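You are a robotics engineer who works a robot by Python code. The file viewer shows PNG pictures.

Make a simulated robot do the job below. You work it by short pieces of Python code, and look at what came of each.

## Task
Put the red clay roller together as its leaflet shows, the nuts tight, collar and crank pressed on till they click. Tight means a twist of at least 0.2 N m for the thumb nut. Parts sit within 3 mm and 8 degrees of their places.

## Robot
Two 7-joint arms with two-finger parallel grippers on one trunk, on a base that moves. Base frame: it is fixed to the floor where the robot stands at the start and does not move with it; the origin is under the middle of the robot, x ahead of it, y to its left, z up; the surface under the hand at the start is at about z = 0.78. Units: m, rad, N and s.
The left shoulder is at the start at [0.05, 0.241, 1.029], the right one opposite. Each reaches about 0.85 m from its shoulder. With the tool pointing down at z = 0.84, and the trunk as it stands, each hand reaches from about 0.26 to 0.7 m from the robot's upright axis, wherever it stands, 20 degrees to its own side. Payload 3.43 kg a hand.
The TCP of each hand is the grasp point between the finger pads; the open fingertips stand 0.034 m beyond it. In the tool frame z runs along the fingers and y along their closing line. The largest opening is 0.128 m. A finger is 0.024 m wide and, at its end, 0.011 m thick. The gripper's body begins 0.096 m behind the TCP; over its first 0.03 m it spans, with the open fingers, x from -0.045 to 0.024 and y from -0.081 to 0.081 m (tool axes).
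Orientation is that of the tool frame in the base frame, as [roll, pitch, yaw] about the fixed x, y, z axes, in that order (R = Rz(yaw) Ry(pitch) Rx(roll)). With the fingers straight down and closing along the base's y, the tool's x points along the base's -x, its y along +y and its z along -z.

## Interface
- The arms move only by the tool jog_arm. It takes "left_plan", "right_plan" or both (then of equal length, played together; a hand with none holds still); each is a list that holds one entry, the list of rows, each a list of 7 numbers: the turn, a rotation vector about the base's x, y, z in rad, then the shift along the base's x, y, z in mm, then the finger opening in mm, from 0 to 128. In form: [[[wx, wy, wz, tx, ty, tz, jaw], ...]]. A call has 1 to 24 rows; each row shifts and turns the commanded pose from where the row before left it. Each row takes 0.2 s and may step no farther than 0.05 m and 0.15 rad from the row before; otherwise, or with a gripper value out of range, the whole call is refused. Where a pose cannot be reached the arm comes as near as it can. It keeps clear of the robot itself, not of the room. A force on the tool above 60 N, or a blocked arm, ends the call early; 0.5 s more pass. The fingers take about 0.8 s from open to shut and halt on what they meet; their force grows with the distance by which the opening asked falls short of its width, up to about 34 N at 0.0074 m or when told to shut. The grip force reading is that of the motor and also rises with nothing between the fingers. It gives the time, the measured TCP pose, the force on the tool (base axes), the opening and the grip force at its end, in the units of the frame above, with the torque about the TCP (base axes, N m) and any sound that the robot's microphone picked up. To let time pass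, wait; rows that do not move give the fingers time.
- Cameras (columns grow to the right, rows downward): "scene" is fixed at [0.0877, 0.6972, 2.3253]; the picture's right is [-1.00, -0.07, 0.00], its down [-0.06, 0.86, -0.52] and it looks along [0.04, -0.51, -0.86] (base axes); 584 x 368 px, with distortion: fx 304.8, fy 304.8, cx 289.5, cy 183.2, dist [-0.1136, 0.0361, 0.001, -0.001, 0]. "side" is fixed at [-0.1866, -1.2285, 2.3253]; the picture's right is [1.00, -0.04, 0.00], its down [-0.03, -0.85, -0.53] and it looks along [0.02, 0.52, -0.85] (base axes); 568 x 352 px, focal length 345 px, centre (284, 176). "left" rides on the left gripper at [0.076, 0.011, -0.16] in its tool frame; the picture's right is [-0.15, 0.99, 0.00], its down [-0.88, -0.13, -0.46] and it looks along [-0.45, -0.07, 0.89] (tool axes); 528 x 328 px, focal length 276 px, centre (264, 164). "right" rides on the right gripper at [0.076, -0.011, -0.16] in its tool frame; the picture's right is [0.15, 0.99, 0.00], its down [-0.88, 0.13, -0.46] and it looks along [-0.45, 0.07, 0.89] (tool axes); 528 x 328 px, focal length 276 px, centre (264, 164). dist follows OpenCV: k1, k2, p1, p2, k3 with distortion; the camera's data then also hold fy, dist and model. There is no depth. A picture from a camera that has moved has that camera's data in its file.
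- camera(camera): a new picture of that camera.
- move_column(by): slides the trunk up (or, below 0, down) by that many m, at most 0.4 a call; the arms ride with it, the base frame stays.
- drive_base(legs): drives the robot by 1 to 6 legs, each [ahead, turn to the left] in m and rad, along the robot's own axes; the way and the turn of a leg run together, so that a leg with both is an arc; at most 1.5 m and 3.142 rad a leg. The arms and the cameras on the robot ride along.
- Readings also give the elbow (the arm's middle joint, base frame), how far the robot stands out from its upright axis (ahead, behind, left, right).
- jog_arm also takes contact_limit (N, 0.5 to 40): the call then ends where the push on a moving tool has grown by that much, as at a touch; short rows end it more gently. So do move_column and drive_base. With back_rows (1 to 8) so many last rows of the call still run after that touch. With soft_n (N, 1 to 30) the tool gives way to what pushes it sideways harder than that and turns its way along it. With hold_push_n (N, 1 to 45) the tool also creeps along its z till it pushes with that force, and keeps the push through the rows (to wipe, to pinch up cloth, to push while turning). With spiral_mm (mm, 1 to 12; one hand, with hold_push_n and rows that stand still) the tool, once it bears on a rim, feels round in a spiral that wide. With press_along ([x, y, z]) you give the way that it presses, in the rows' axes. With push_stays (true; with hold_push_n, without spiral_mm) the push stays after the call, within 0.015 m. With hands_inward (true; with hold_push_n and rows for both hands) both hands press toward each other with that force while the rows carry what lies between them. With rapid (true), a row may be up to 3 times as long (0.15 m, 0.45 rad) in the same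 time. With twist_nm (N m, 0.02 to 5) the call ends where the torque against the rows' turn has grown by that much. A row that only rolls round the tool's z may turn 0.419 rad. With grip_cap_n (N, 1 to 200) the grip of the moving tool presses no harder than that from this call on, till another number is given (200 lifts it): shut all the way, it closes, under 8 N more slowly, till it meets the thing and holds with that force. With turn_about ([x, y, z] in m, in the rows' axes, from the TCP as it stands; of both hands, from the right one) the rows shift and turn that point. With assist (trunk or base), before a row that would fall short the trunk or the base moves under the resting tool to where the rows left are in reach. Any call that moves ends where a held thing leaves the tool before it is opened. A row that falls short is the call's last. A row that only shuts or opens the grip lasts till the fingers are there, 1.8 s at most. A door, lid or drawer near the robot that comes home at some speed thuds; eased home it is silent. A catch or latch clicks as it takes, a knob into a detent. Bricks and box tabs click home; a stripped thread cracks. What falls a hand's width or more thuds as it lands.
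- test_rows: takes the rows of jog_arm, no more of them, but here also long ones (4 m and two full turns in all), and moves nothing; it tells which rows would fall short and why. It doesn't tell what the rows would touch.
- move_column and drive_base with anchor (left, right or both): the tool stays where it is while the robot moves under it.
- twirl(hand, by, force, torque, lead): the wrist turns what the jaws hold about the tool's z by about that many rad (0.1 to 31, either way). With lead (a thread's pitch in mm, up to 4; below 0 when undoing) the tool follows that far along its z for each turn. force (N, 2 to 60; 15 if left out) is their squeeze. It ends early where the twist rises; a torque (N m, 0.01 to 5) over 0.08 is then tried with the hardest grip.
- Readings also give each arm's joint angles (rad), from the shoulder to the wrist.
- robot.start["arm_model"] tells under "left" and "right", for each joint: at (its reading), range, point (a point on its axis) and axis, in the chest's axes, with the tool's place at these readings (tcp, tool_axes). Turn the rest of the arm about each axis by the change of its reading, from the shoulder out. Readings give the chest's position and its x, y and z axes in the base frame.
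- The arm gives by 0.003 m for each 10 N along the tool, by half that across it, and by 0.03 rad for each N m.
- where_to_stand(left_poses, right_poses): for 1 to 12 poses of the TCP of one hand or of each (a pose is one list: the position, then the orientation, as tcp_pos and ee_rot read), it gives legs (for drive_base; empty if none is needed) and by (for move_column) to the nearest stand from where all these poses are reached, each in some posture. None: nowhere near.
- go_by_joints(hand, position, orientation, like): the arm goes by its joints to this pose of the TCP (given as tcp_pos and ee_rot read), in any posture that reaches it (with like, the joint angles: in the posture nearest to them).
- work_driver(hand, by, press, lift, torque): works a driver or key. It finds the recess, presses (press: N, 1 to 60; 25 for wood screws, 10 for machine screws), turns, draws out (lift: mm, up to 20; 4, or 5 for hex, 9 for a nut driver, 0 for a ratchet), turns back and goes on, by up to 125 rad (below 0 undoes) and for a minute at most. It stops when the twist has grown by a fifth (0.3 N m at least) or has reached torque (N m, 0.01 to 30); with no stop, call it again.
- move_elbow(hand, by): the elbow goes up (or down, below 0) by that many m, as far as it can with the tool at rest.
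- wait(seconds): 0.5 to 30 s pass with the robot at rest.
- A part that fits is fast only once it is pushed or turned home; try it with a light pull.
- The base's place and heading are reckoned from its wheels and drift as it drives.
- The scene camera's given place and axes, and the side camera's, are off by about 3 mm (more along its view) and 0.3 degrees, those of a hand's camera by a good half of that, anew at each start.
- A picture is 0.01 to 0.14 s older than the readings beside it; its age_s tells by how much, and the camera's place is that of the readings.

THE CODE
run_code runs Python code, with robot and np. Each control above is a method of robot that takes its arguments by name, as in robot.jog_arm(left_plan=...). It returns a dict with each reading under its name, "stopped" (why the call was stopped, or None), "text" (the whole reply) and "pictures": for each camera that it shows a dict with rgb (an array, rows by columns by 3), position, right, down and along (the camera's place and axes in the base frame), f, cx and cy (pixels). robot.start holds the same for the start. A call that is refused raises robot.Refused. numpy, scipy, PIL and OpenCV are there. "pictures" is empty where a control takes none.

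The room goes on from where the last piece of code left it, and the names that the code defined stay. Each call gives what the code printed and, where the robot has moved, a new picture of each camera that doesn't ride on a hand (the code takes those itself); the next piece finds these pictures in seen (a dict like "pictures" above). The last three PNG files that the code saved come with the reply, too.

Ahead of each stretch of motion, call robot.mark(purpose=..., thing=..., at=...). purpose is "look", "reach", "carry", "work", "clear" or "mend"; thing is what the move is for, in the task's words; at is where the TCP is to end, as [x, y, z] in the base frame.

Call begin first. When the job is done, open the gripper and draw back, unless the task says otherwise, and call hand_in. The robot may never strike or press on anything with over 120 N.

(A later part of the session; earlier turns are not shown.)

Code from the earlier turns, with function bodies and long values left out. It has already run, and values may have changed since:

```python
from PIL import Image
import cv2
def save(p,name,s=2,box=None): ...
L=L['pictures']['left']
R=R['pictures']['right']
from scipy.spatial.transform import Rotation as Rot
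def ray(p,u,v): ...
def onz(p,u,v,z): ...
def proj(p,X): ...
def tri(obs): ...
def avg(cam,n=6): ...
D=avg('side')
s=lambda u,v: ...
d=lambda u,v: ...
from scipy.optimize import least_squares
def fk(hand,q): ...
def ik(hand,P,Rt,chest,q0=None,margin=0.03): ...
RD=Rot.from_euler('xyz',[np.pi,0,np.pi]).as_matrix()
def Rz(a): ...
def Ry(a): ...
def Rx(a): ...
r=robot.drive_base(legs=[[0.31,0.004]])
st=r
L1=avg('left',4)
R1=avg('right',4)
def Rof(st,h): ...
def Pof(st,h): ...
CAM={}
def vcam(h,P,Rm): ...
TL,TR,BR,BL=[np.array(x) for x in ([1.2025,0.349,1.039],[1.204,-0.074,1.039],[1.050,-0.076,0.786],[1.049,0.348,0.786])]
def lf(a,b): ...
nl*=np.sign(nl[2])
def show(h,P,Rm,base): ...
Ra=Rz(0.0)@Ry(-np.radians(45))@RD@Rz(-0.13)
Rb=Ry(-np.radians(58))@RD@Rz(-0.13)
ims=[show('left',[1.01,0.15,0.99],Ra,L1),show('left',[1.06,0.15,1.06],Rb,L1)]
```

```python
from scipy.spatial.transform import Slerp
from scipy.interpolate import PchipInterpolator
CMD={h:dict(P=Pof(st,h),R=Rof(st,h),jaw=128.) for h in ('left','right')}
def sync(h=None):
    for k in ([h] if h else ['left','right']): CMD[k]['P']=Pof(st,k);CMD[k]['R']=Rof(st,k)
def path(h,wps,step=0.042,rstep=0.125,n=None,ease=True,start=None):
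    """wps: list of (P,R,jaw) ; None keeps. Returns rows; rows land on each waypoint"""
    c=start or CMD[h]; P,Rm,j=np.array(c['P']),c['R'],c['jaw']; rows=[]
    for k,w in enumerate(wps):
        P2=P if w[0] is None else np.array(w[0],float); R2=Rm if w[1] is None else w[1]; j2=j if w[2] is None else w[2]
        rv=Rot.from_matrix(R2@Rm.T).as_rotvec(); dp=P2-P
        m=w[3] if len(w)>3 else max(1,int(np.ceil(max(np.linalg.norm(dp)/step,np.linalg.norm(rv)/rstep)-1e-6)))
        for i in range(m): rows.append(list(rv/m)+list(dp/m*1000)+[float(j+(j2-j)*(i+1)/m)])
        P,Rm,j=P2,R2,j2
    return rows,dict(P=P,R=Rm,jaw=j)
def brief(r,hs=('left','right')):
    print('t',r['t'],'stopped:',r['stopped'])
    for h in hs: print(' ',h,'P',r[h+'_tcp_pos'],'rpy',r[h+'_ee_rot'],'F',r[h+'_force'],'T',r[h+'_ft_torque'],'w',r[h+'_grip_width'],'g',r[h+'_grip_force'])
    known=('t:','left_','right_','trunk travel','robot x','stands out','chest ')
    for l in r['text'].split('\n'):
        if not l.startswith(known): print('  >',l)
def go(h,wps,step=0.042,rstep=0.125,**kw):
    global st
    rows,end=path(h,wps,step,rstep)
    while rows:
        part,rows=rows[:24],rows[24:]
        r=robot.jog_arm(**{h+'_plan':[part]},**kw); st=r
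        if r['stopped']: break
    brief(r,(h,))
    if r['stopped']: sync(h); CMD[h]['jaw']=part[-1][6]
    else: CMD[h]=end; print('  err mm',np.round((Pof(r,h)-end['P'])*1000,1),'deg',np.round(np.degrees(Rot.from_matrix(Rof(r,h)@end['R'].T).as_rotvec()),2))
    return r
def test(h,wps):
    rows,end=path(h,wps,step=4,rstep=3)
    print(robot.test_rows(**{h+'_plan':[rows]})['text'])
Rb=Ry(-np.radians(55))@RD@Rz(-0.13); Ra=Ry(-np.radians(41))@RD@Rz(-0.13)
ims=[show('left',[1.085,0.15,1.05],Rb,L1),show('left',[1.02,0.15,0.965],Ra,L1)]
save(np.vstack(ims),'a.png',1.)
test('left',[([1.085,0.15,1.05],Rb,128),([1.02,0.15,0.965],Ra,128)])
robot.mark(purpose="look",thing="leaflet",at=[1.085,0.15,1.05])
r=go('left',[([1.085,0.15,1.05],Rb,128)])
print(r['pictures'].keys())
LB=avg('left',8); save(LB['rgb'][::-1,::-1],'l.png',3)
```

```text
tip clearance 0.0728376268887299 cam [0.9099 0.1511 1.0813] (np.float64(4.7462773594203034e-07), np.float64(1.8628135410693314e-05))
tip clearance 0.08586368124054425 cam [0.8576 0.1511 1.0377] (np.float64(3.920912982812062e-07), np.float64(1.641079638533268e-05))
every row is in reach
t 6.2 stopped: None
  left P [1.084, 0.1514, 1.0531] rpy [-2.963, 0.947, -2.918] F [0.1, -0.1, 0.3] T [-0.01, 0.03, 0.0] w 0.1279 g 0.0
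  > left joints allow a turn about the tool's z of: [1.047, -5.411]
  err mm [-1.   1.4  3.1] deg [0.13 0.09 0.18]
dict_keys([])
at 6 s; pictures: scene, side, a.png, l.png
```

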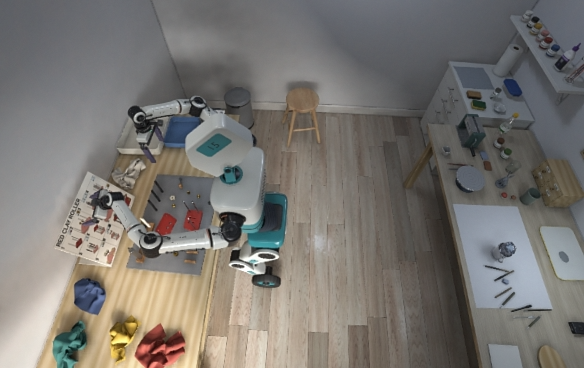

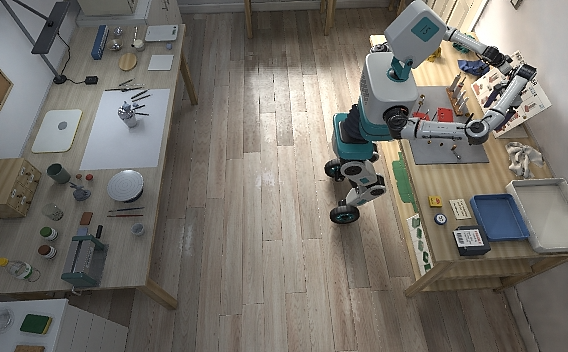

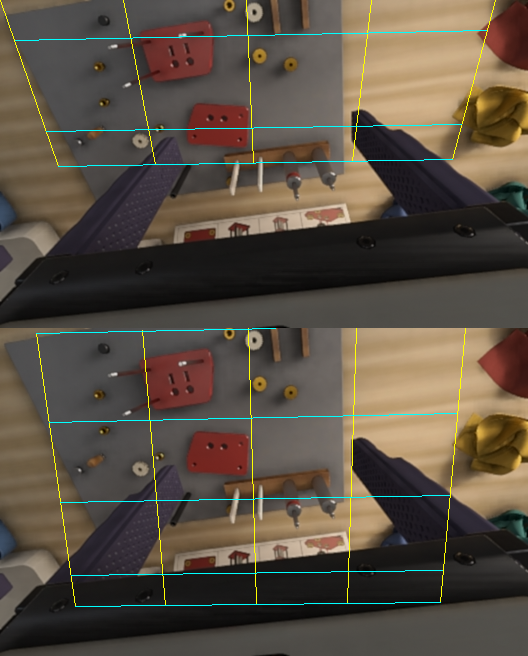

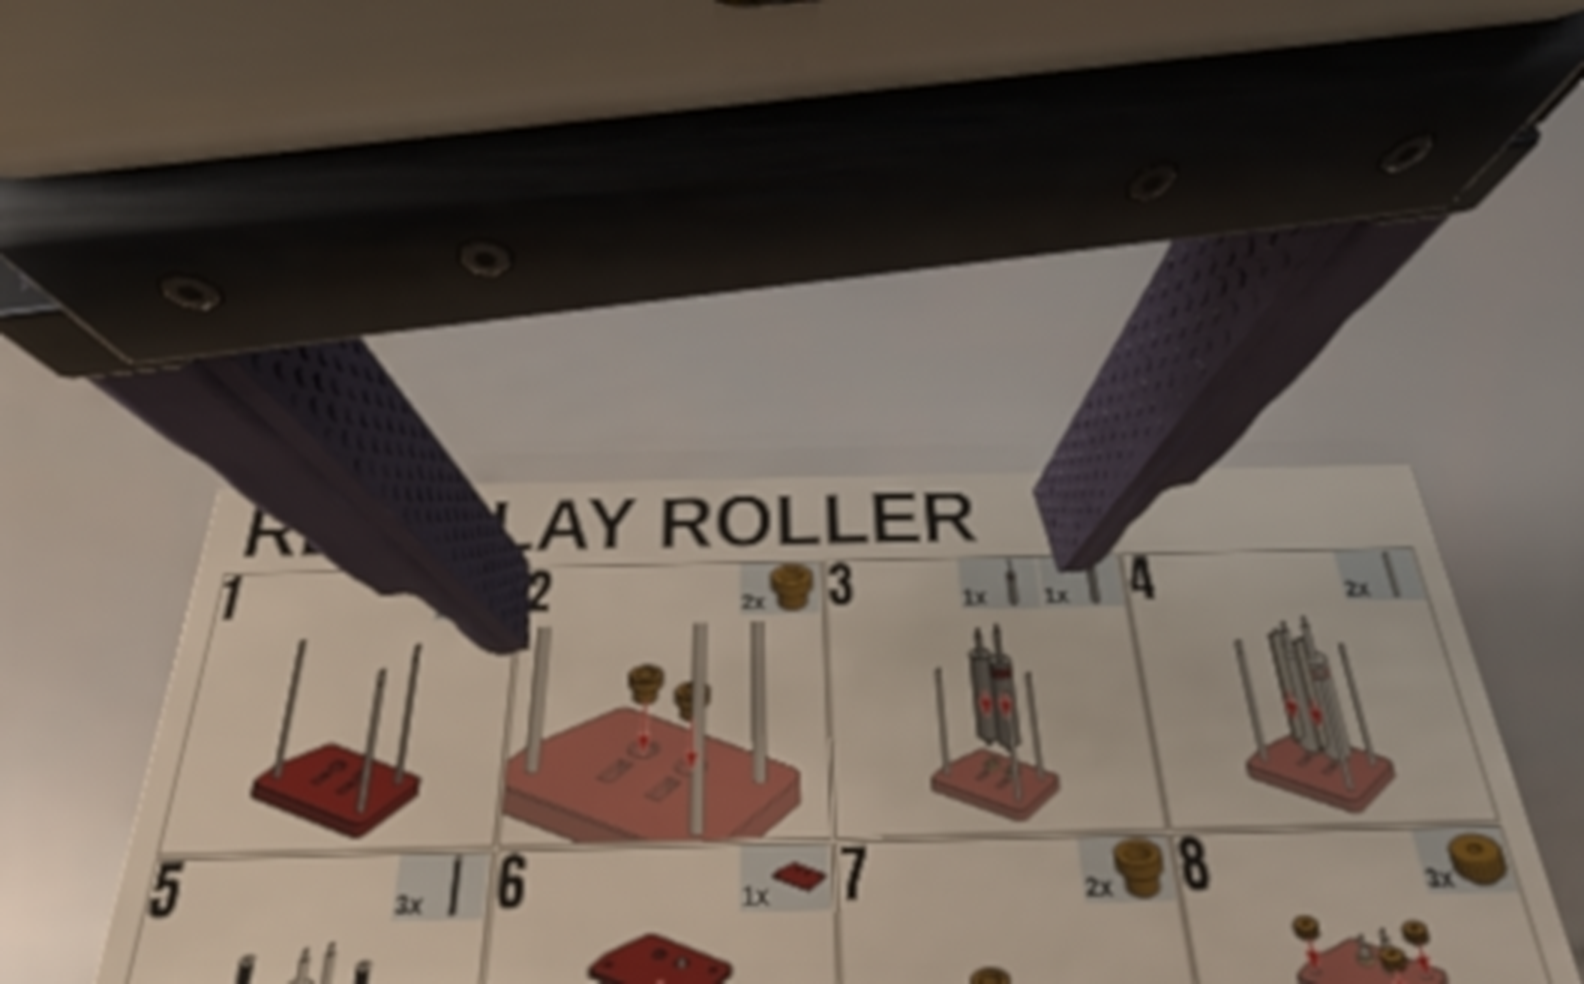

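```python
robot.mark(purpose="look",thing="leaflet",at=[1.035,0.15,0.957])
r=go('left',[([1.035,0.15,0.957],Ra,128)])
LA=avg('left',8); save(LA['rgb'][::-1,::-1],'l.png',3)
def rect(p,a0,a1,b0,b1,W=1400):
    H=int(W*(b1-b0)*0.297/((a1-a0)*0.425))
    src=proj(p,[lf(a0,b0),lf(a1,b0),lf(a1,b1),lf(a0,b1)])-0.5
    M=cv2.getPerspectiveTransform(np.float32([[0,0],[W,0],[W,H],[0,H]]),np.float32(src))
    im=cv2.warpPerspective(p['rgb'],M,(W,H),flags=cv2.INTER_LANCZOS4|cv2.WARP_INVERSE_MAP).astype(float)
    im=im/np.percentile(im.reshape(-1,3),90,axis=0)*235
    im=im+0.8*(im-cv2.GaussianBlur(im,(0,0),W/(a1-a0)/425*1.3))
    return np.clip(im,0,255).astype(np.uint8)
save(rect(LB,0.45,1,0.08,0.45),'a.png',1)
save(rect(LA,0.45,1,0.38,1.0),'b.png',1)
```

```text
t 7.2 stopped: None
  left P [1.0358, 0.1491, 0.9595] rpy [-3.032, 0.714, -2.967] F [-0.2, 0.0, -0.3] T [-0.02, 0.03, 0.0] w 0.1279 g 0.1
  > left joints allow a turn about the tool's z of: [1.047, -5.585]
  err mm [ 0.8 -0.9  2.5] deg [ 0.17 -0.3   0.27]
at 7 s; pictures: scene, side, l.png, a.png, b.png
```

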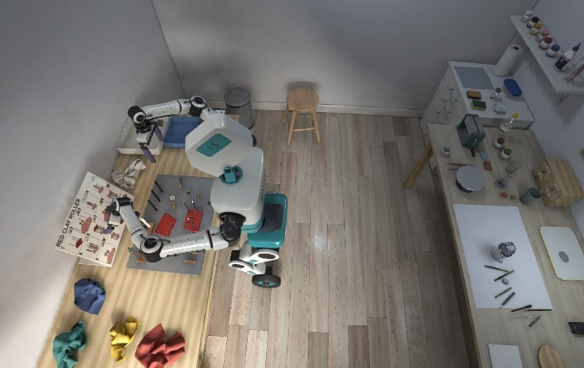

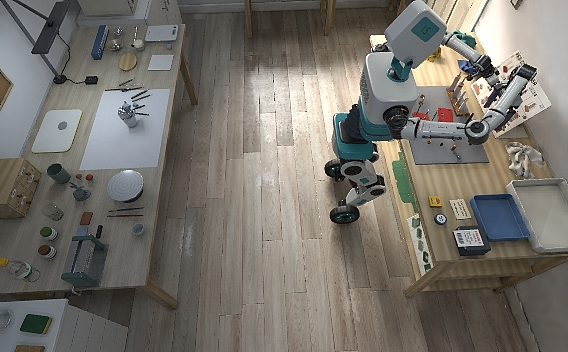

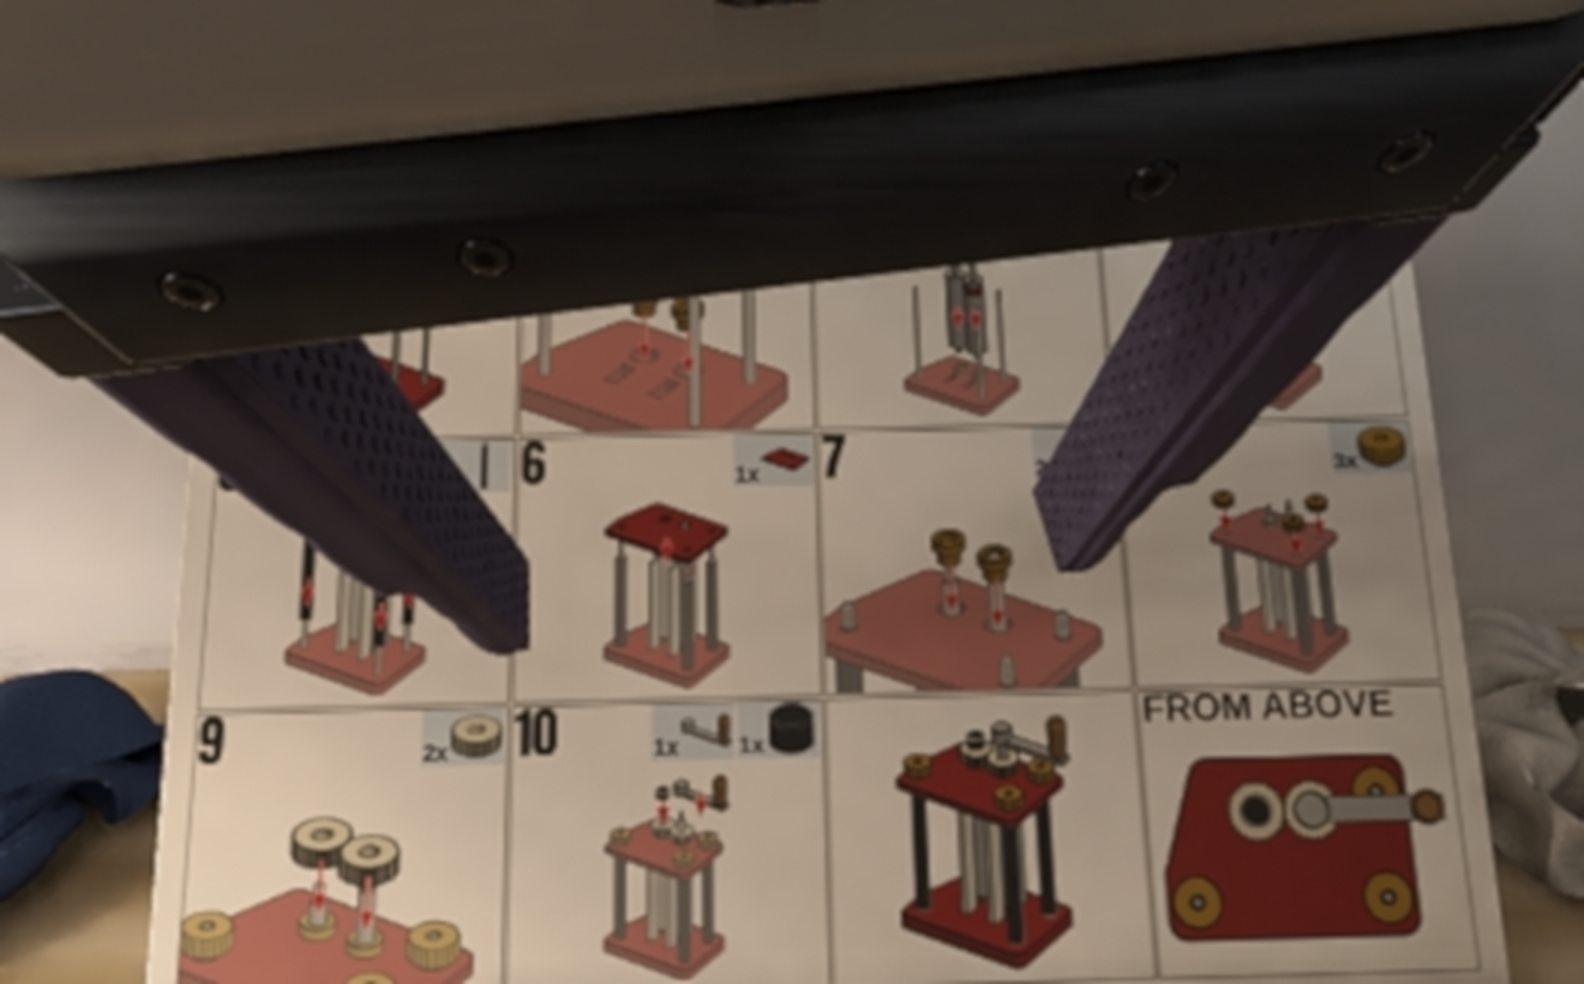

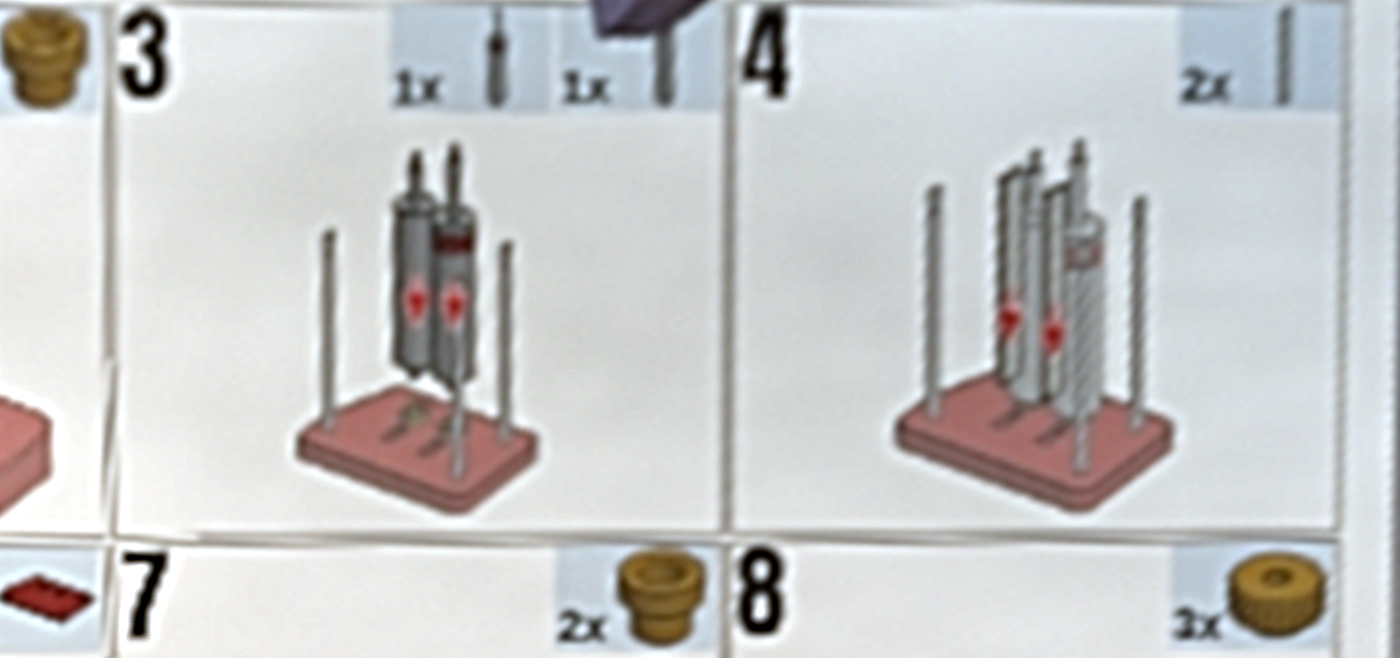

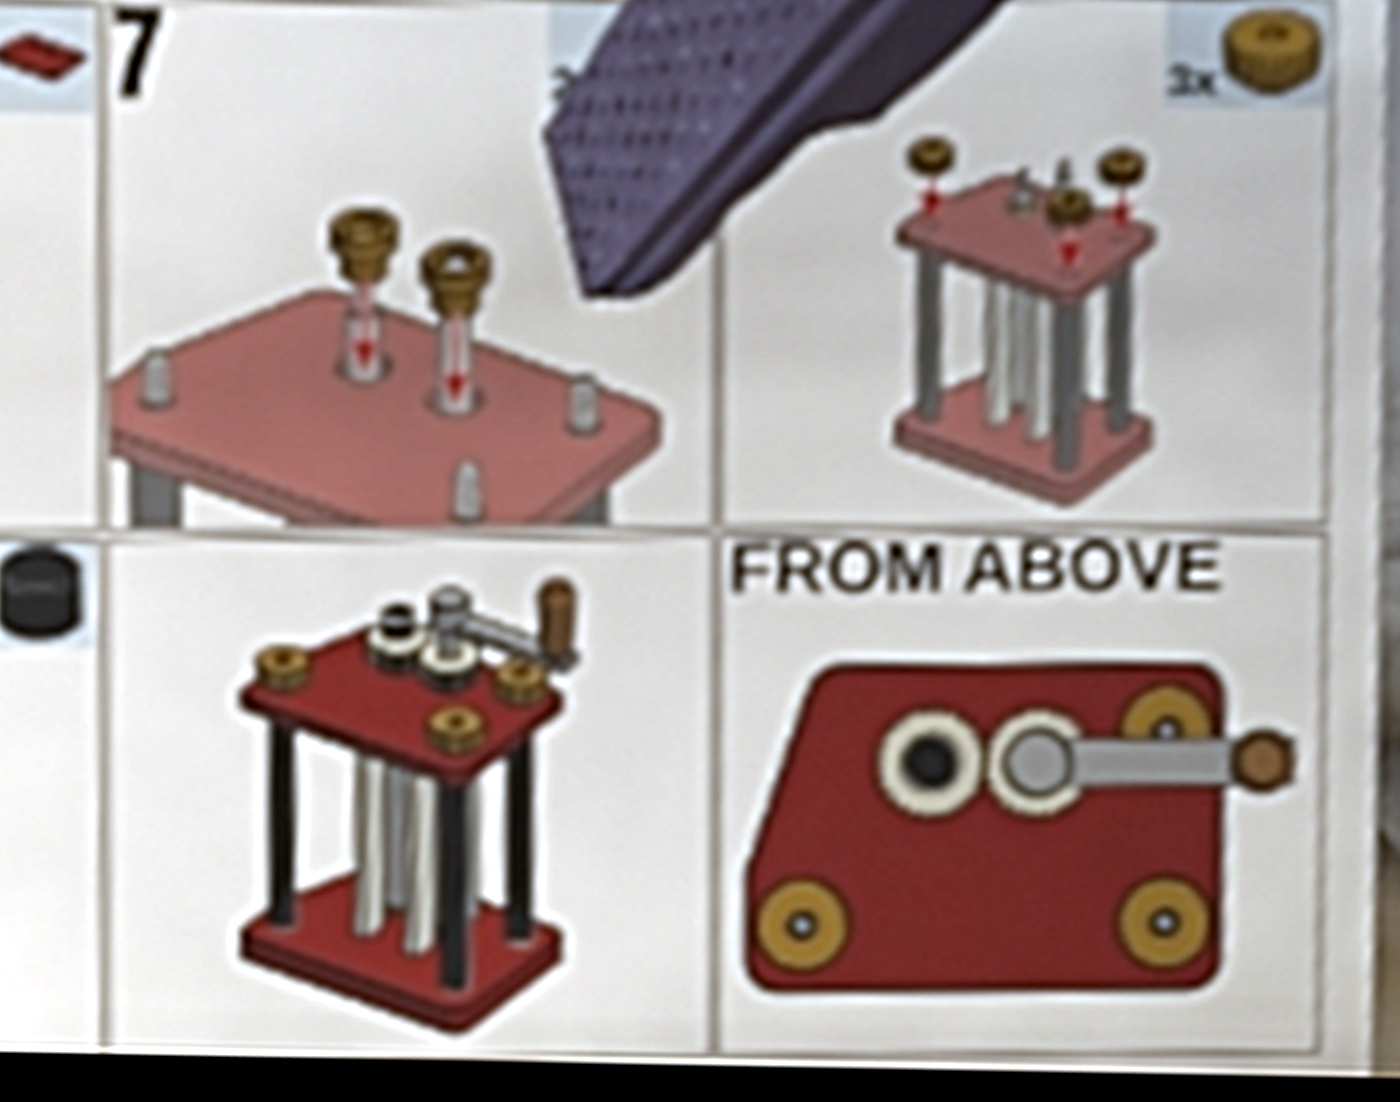

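```python
save(rect(LA,0,0.55,0.68,1.0),'a.png',1)
from PIL import ImageDraw
def crop(p,box,s,name=None,gain=1.0,pts=None,lines=None,tick=10,gamma=1.0):
    box=[int(round(b)) for b in box]
    im=Image.fromarray(np.clip(255*(p['rgb']/255.*gain)**gamma,0,255).astype(np.uint8)).crop(box).resize(((box[2]-box[0])*s,(box[3]-box[1])*s),Image.BICUBIC)
    dr=ImageDraw.Draw(im)
    if tick:
        for u in range((box[0]//tick+1)*tick,box[2],tick): dr.line([((u-box[0])*s,0),((u-box[0])*s,6)],fill=(255,255,0)); dr.text(((u-box[0])*s+2,6),str(u),fill=(255,255,0))
        for v in range((box[1]//tick+1)*tick,box[3],tick): dr.line([(0,(v-box[1])*s),(6,(v-box[1])*s)],fill=(255,255,0)); dr.text((8,(v-box[1])*s-4),str(v),fill=(255,255,0))
    for q in (pts if pts is not None else []):
        x,y=(q[0]-box[0])*s,(q[1]-box[1])*s; dr.ellipse([x-1.5,y-1.5,x+1.5,y+1.5],fill=(0,255,0))
    for l in (lines or []):
        dr.line([((q[0]-box[0])*s,(q[1]-box[1])*s) for q in l],fill=(0,255,255))
    if name: im.save(name)
    return im
crop(L1,(70,0,320,160),6,'b.png',gain=1.5)
crop(R1,(235,0,528,185),5,'c.png',gain=1.3)
```

```text
at 7 s; pictures: a.png, b.png, c.png
```

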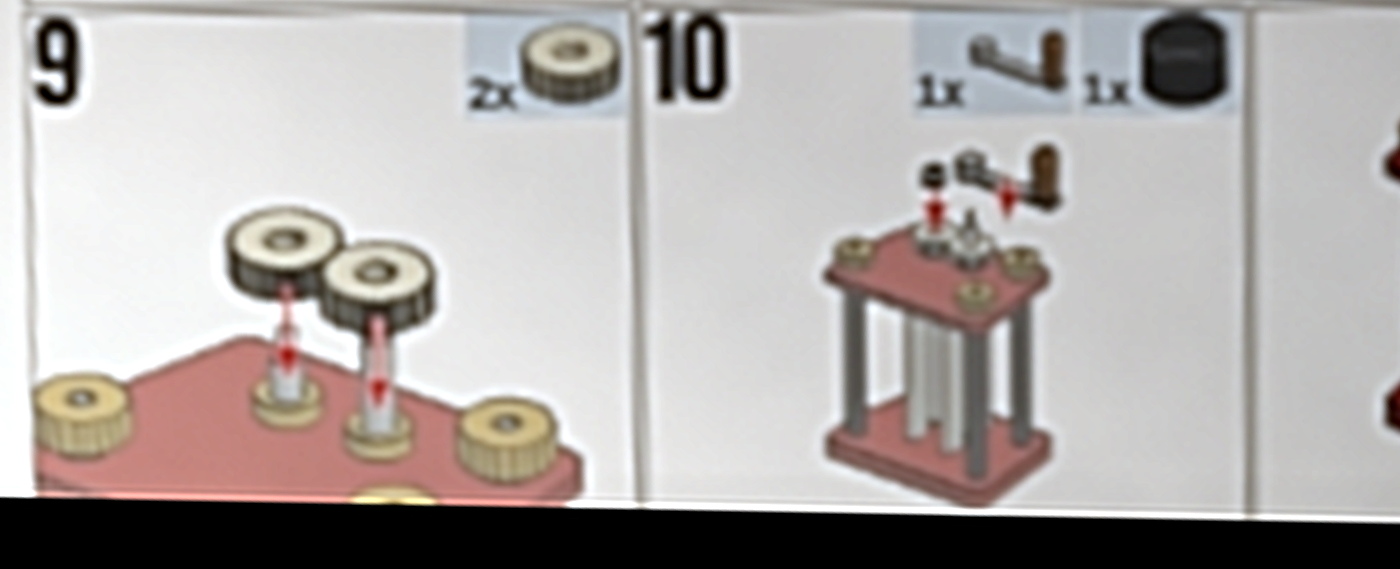

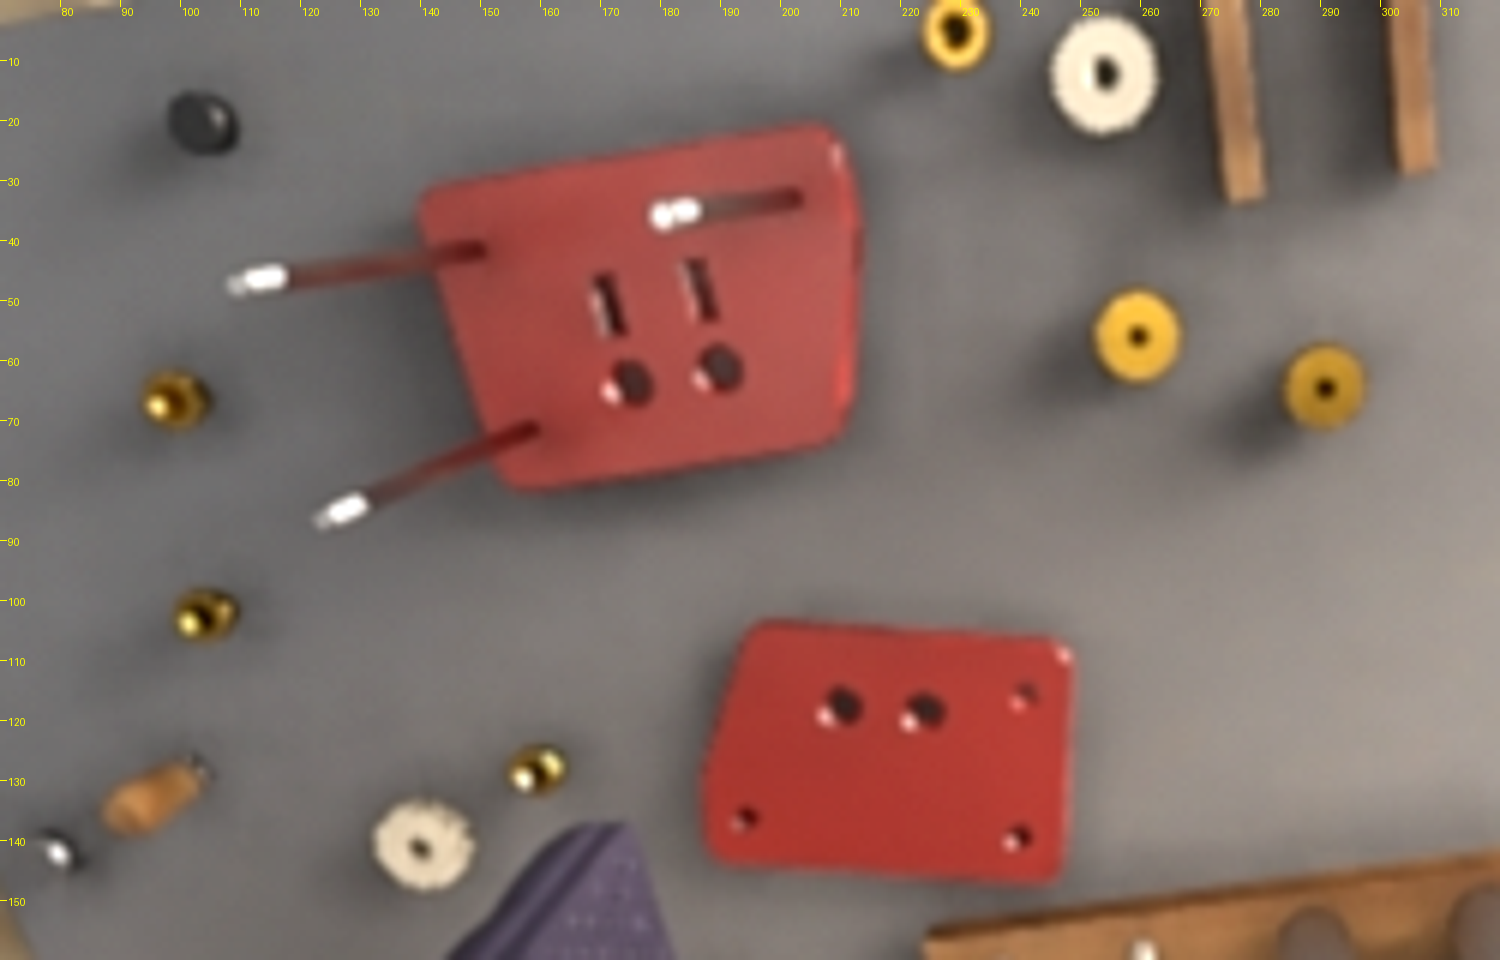

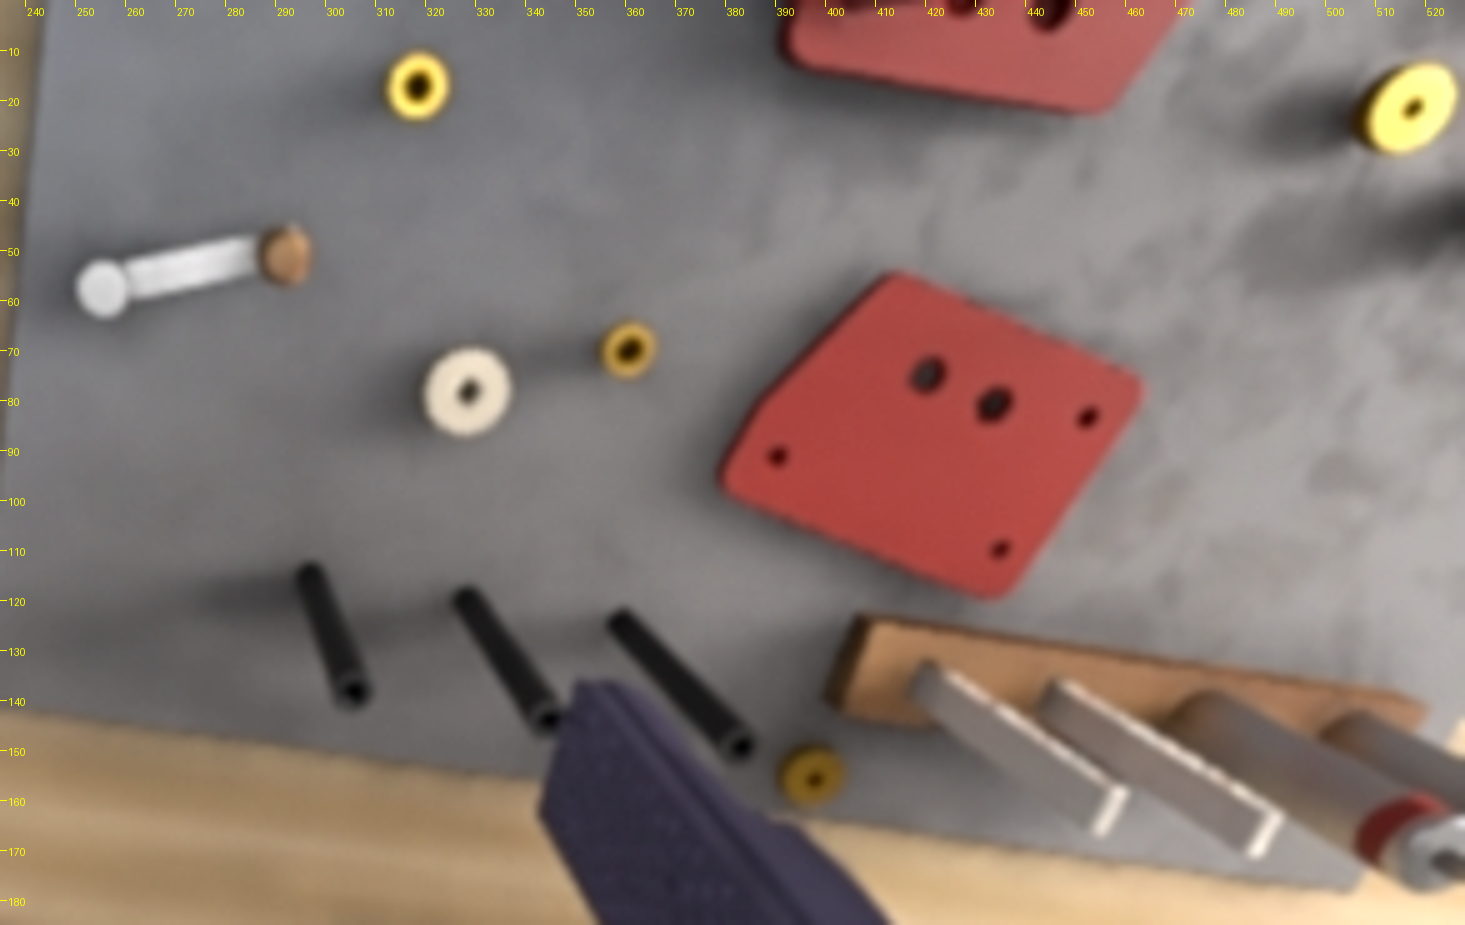

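```python
l=lambda u,v:(L1,70+u/6,v/6); rr=lambda u,v:(R1,235+u/5,v/5)
F={}
for n,a,b in [('tp_h1',(841,707),(927,375)),('tp_h2',(923,711),(994,404)),('tp_r1',(1024,696),(1088,417)),('tp_r2',(1017,837),(1000,549)),('tp_r3',(745,820),(778,456)),('gearR',(420,848),(469,391)),('bushC',(533,773),(629,350)),('bushB',(199,620),(418,87)),('nut1',(1138,336),(1413,108)),('hub',(52,853),(102,289)),('knob',(128,812),(287,257)),('baseL',(718,368),(1050,8))]:
    X,e=tri([l(*a),rr(*b)]);F[n]=X;print(n,X,e)
crop(L1,(160,130,350,210),7,'b.png',gain=1.5)
crop(R,(280,120,528,260),6,'c.png',gain=1.3)
```

```text
tp_h1 [0.7911 0.0822 0.7994] [array([-0.2, -0.4]), array([-0.1,  0.6])]
tp_h2 [0.7967 0.1088 0.7993] [array([-0.1, -0.3]), array([-0.1,  0.4])]
tp_r1 [0.7963 0.1429 0.7994] [array([-0.2, -0.4]), array([-0.1,  0.5])]
tp_r2 [0.8447 0.1315 0.8008] [array([-0.2, -0.4]), array([-0. ,  0.5])]
tp_r3 [0.8246 0.0407 0.801 ] [array([-0.2, -0.4]), array([-0. ,  0.7])]
gearR [ 0.8181 -0.0721  0.8023] [array([-0.2, -0.2]), array([0. , 0.4])]
bushC [ 0.7968 -0.0234  0.8058] [array([-0.1, -0.2]), array([-0. ,  0.3])]
bushB [ 0.7312 -0.1116  0.8077] [array([-0.1, -0.1]), array([-0. ,  0.3])]
nut1 [0.6919 0.1977 0.8038] [array([-0.1, -0.2]), array([-0.1,  0.3])]
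hub [ 0.8032 -0.2004  0.7993] [array([0.1, 0.2]), array([-0. , -0.2])]
knob [ 0.783  -0.1448  0.8316] [array([-0.1, -0.1]), array([0. , 0.2])]
baseL [0.6825 0.0723 0.8062] [array([0. , 0.1]), array([-0. , -0.1])]
at 7 s; pictures: b.png, c.png
```

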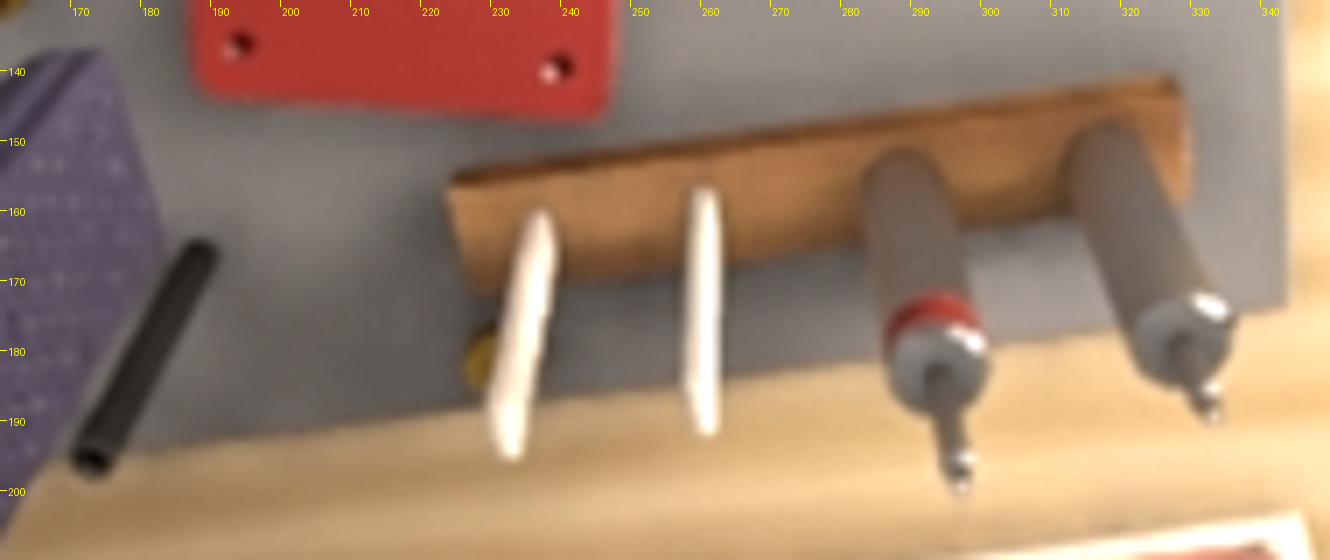

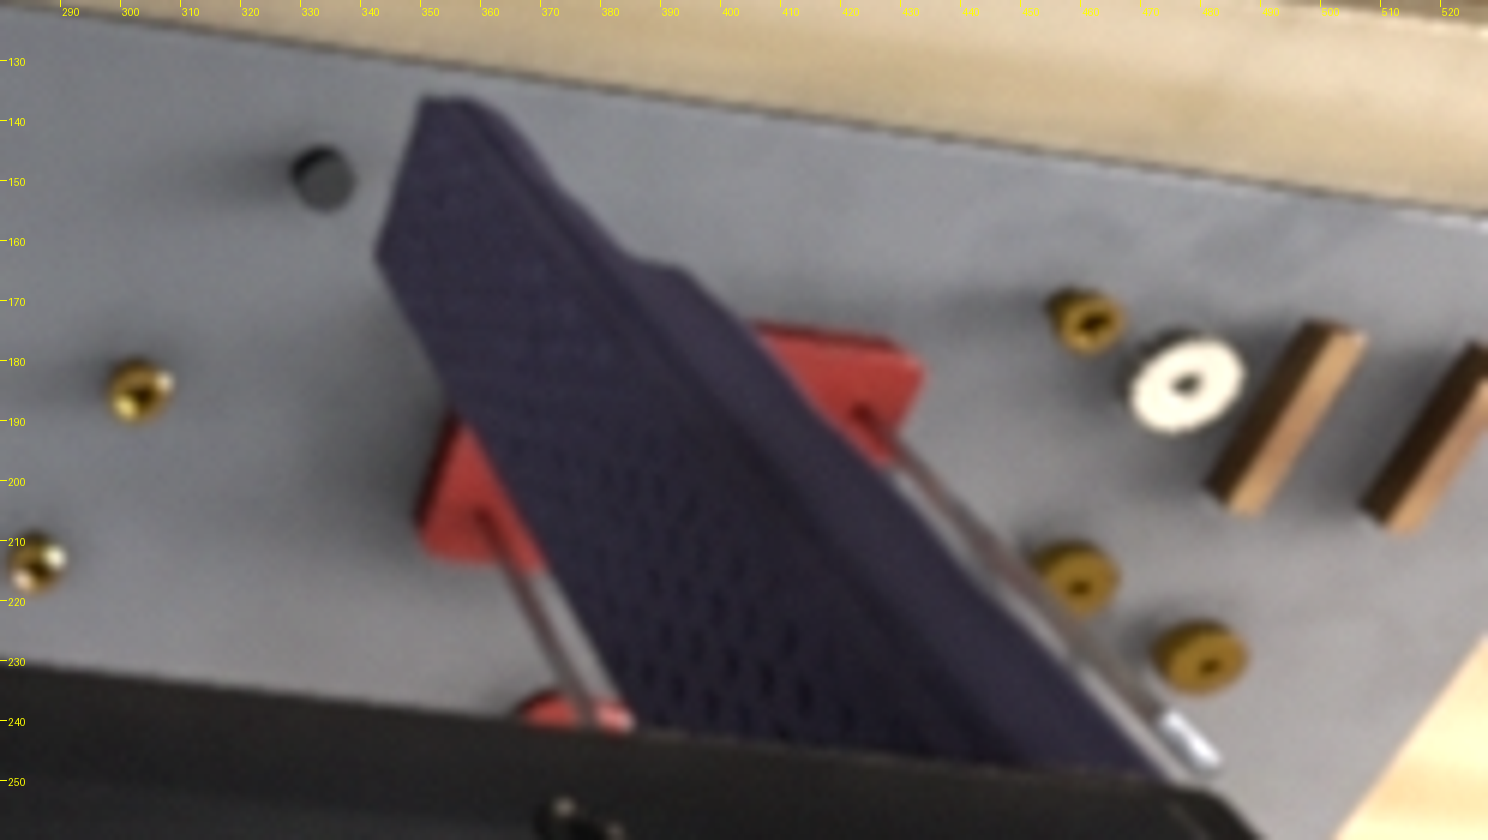

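```python
r0=lambda u,v:(R,280+u/6,120+v/6)
print('rodNL top',tri([l(660,216),r0(1213,762)]),tri([l(660,216),s(706,480)]))
print('rodNR top',tri([l(234,286),s(740,328)]));print('rodFR top',tri([l(320,521),s(660,325)]))
print('rodNL foot',tri([l(795,199),r0(862,412)]));print('rodNR foot',tri([l(478,250),r0(484,515)]))
for n,a,b in [('bushD',(956,31),(1090,322)),('bushA',(170,402),(138,393)),('collar',(196,124),(327,183)),('gearL',(1104,73),(1188,384)),('nut1',(1138,336),(1080,586)),('nut2',(1326,388),(1208,665)),('bushB',(199,620),(37,567))]:
    X,e=tri([l(*a),r0(*b)]);print(n,X,e); F.setdefault(n,X)
from scipy.ndimage import map_coordinates, gaussian_filter
def samp(img,uv): return np.stack([map_coordinates(img[...,c],[uv[:,1]-.5,uv[:,0]-.5],order=3,mode='nearest',prefilter=False) for c in range(img.shape[2])],1)
def fitc(p,X,r,dr=0.002,it=3,arc=None,fixr=False,chan=None,sign=0,n=60):
    img=p['rgb'].astype(float)
    if chan is not None: img=(img@np.array(chan,float))[...,None]
    X=np.array(X,float); ang=np.linspace(0,2*np.pi,n,endpoint=False) if arc is None else np.radians(np.linspace(*arc,n))
    for k in range(it):
        rs=np.linspace(r-dr,r+dr,41); pts=[];ws=[]
        for a in ang:
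            e=np.array([np.cos(a),np.sin(a),0]); uv=proj(p,X+rs[:,None]*e)
            if uv.min()<1 or uv[:,0].max()>img.shape[1]-1 or uv[:,1].max()>img.shape[0]-1: continue
            g=np.gradient(samp(img,uv),axis=0); g=np.linalg.norm(g,axis=1) if not sign else sign*g.sum(1)
            i=np.argmax(g)
            if 0<i<40:
                dd=0.5*(g[i-1]-g[i+1])/(g[i-1]-2*g[i]+g[i+1]-1e-9); pts.append((X+(rs[i]+dd*(rs[1]-rs[0]))*e)[:2]);ws.append(g[i])
        if len(pts)<8: return None
        pts=np.array(pts);ws=np.sqrt(np.maximum(np.array(ws),0)/np.max(ws))
        f=lambda v:ws*(np.linalg.norm(pts-v[:2],axis=1)-(r if fixr else v[2]))*1000
        o=least_squares(f,[X[0],X[1],r],loss='cauchy',f_scale=0.2,x_scale=1e-3); X[:2]=o.x[:2]
        if not fixr: r=o.x[2]
        dr=max(dr*0.75,0.001)
    return dict(X=X,r=r,uv=proj(p,X)[0],res=np.median(abs(o.fun)),n=len(pts))
def circ(p,X,r,n=40):
    a=np.linspace(0,2*np.pi,n); return proj(p,np.array(X)+r*np.stack([np.cos(a),np.sin(a),0*a],1))
for n,r_ in [('gearR',.014),('nut1',.011),('bushB',.009),('bushC',.009),('tp_h1',.007),('tp_h2',.007)]:
    print(n,fitc(L1,F[n],r_),fitc(R1,F[n],r_),sep='\n  ')
```

```text
rodNL top (array([0.6361, 0.1071, 0.941 ]), [array([ 1. , -4.1]), array([-3.3,  2.8])]) (array([0.6408, 0.1022, 0.9304]), [array([0.6, 0.1]), array([ 0.1, -0.1])])
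rodNR top (array([0.6402, 0.0098, 0.9399]), [array([ 1.1, -0.3]), array([-0. , -0.3])])
rodFR top (array([0.692 , 0.0057, 0.9307]), [array([ 1.7, -0.5]), array([-0. , -0.5])])
rodNL foot (array([0.6376, 0.1074, 0.802 ]), [array([ 0.6, -2.4]), array([-1.8,  1.7])])
rodNR foot (array([0.6533, 0.0092, 0.826 ]), [array([-3.4,  9. ]), array([ 7.1, -6.9])])
bushD [0.6028 0.1613 0.7971] [array([ 0.6, -2.6]), array([-2.1,  1.7])]
bushA [ 0.664  -0.095   0.7991] [array([ 0.8, -2.3]), array([-1.7,  2.1])]
collar [ 0.5935 -0.0583  0.7966] [array([ 0.5, -2.5]), array([-1.7,  2. ])]
gearL [0.6189 0.2006 0.7945] [array([ 0.7, -2.6]), array([-2.1,  1.7])]
nut1 [0.6887 0.1998 0.7987] [array([ 0.8, -2.5]), array([-2. ,  1.7])]
nut2 [0.712  0.2541 0.7979] [array([ 0.9, -2.4]), array([-1.9,  1.6])]
bushB [ 0.7286 -0.1124  0.7998] [array([ 1.1, -2.4]), array([-1.7,  2.3])]
gearR
  {'X': array([ 0.819 , -0.0718,  0.8023]), 'r': np.float64(0.014833015641970487), 'uv': array([140.0731, 141.4446]), 'res': np.float64(0.11474049178935015), 'n': 45}
  {'X': array([ 0.818 , -0.0726,  0.8023]), 'r': np.float64(0.014038766445092282), 'uv': array([328.5183,  78.4921]), 'res': np.float64(0.10986612706853358), 'n': 60}
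nut1
  {'X': array([0.6924, 0.1977, 0.8038]), 'r': np.float64(0.011826403002306005), 'uv': array([259.6242,  56.1631]), 'res': np.float64(0.05483888959555487), 'n': 60}
  {'X': array([0.6918, 0.1975, 0.8038]), 'r': np.float64(0.012020300293126514), 'uv': array([517.4343,  21.8313]), 'res': np.float64(0.185991419114438), 'n': 60}
bushB
  {'X': array([ 0.7307, -0.1089,  0.8077]), 'r': np.float64(0.00872835663580524), 'uv': array([104.2695, 102.786 ]), 'res': np.float64(0.16586625625127427), 'n': 36}
  {'X': array([ 0.7307, -0.1116,  0.8077]), 'r': np.float64(0.00851896451455475), 'uv': array([318.6525,  17.3585]), 'res': np.float64(0.12136024166448879), 'n': 60}
bushC
  {'X': array([ 0.7963, -0.0218,  0.8058]), 'r': np.float64(0.008315525324133884), 'uv': array([159.3675, 128.302 ]), 'res': np.float64(0.17285776343570108), 'n': 46}
  {'X': array([ 0.7966, -0.0231,  0.8058]), 'r': np.float64(0.0083965458390093), 'uv': array([360.9986,  70.1852]), 'res': np.float64(0.09273378698313112), 'n': 60}
tp_h1
  {'X': array([0.7919, 0.0831, 0.7994]), 'r': np.float64(0.006084888664415282), 'uv': array([210.5402, 117.7919]), 'res': np.float64(0.13367517152104974), 'n': 40}
  {'X': array([0.7903, 0.0825, 0.7994]), 'r': np.float64(0.0058629625002949385), 'uv': array([420.6876,  75.1246]), 'res': np.float64(0.09718339827516896), 'n': 60}
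tp_h2
  {'X': array([0.7979, 0.1096, 0.7993]), 'r': np.float64(0.006281924698748888), 'uv': array([224.2267, 118.7772]), 'res': np.float64(0.13058032207641995), 'n': 38}
  {'X': array([0.7962, 0.109 , 0.7993]), 'r': np.float64(0.005770981514569928), 'uv': array([433.9325,  80.9798]), 'res': np.float64(0.05727392582737758), 'n': 60}
at 7 s; pictures: none, as the robot has not moved
```

```python
def RY(psi): return Rz(np.radians(psi))@RD
def go2(wl,wr,step=0.042,rstep=0.125,**kw):
    global st
    rl,el=path('left',wl,step,rstep); rr_,er=path('right',wr,step,rstep)
    n=max(len(rl),len(rr_))
    rl+= [[0]*6+[el['jaw']]]*(n-len(rl)); rr_+=[[0]*6+[er['jaw']]]*(n-len(rr_))
    for i in range(0,n,24):
        r=robot.jog_arm(left_plan=[rl[i:i+24]],right_plan=[rr_[i:i+24]],**kw); st=r
        if r['stopped']: break
    brief(r)
    if r['stopped']: sync()
    else:
        CMD['left']=el;CMD['right']=er
        for h in CMD: print('  err',h,np.round((Pof(r,h)-CMD[h]['P'])*1000,1),'deg',np.round(np.degrees(Rot.from_matrix(Rof(r,h)@CMD[h]['R'].T).as_rotvec()),2))
    return r
PICS={}
def snap(h,name,n=6):
    p=avg(h,n); p['hand']=h; p['st']=st; PICS[name]=p; return p
L1['hand']='left';R1['hand']='right';PICS['L1']=L1;PICS['R1']=R1
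wl=[([0.98,0.15,1.03],Rz(0.3)@Ry(-0.45)@RD,110),([0.85,0.13,1.04],Rz(0.8)@Ry(-0.15)@RD,80),([0.665,0.10,1.02],RY(90),44)]
wr=[([0.70,-0.21,1.0],RY(0),100,14)]
test('left',wl+[([0.603,0.161,0.95],None,None),([0.603,0.161,0.82],None,None),([0.603,0.161,1.0],None,None),([0.683,0.045,1.0],None,None),([0.683,0.045,0.835],None,None)]);test('right',wr)
robot.mark(purpose="reach",thing="bushes",at=[0.665,0.10,1.02])
r=go2(wl,wr)
L2=snap('left','L2');R2=snap('right','R2')
save(L2,'l.png',2.8);save(R2,'r.png',2.8)
print(r['left_joint angles'],r['right_joint angles'],r['left_elbow'],r['chest position'])
```

```text
every row is in reach
every row is in reach
t 10.6 stopped: None
  left P [0.6643, 0.0963, 1.0217] rpy [-3.137, 0.008, -1.57] F [0.3, -0.7, 1.1] T [0.0, 0.02, 0.02] w 0.0439 g 0.0
  right P [0.7003, -0.2084, 1.002] rpy [3.14, -0.001, 3.136] F [0.3, 0.3, -0.2] T [0.02, 0.03, 0.02] w 0.1005 g 0.1
  > left joints allow a turn about the tool's z of: [2.967, -3.84]
  > right joints allow a turn about the tool's z of: [5.236, -1.047]
  err left [-0.7 -3.7  1.7] deg [ 0.46 -0.26  0.04]
  err right [0.3 1.6 2. ] deg [ 0.09  0.06 -0.32]
[2.129, 0.565, -1.689, 2.042, -1.072, 1.534, -0.129] [2.065, 0.908, -1.738, 2.059, -1.199, 1.63, -2.002] [0.6075, 0.3921, 1.2607] [0.3241, 0.002, 1.1182]
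at 11 s; pictures: scene, side, l.png, r.png
```

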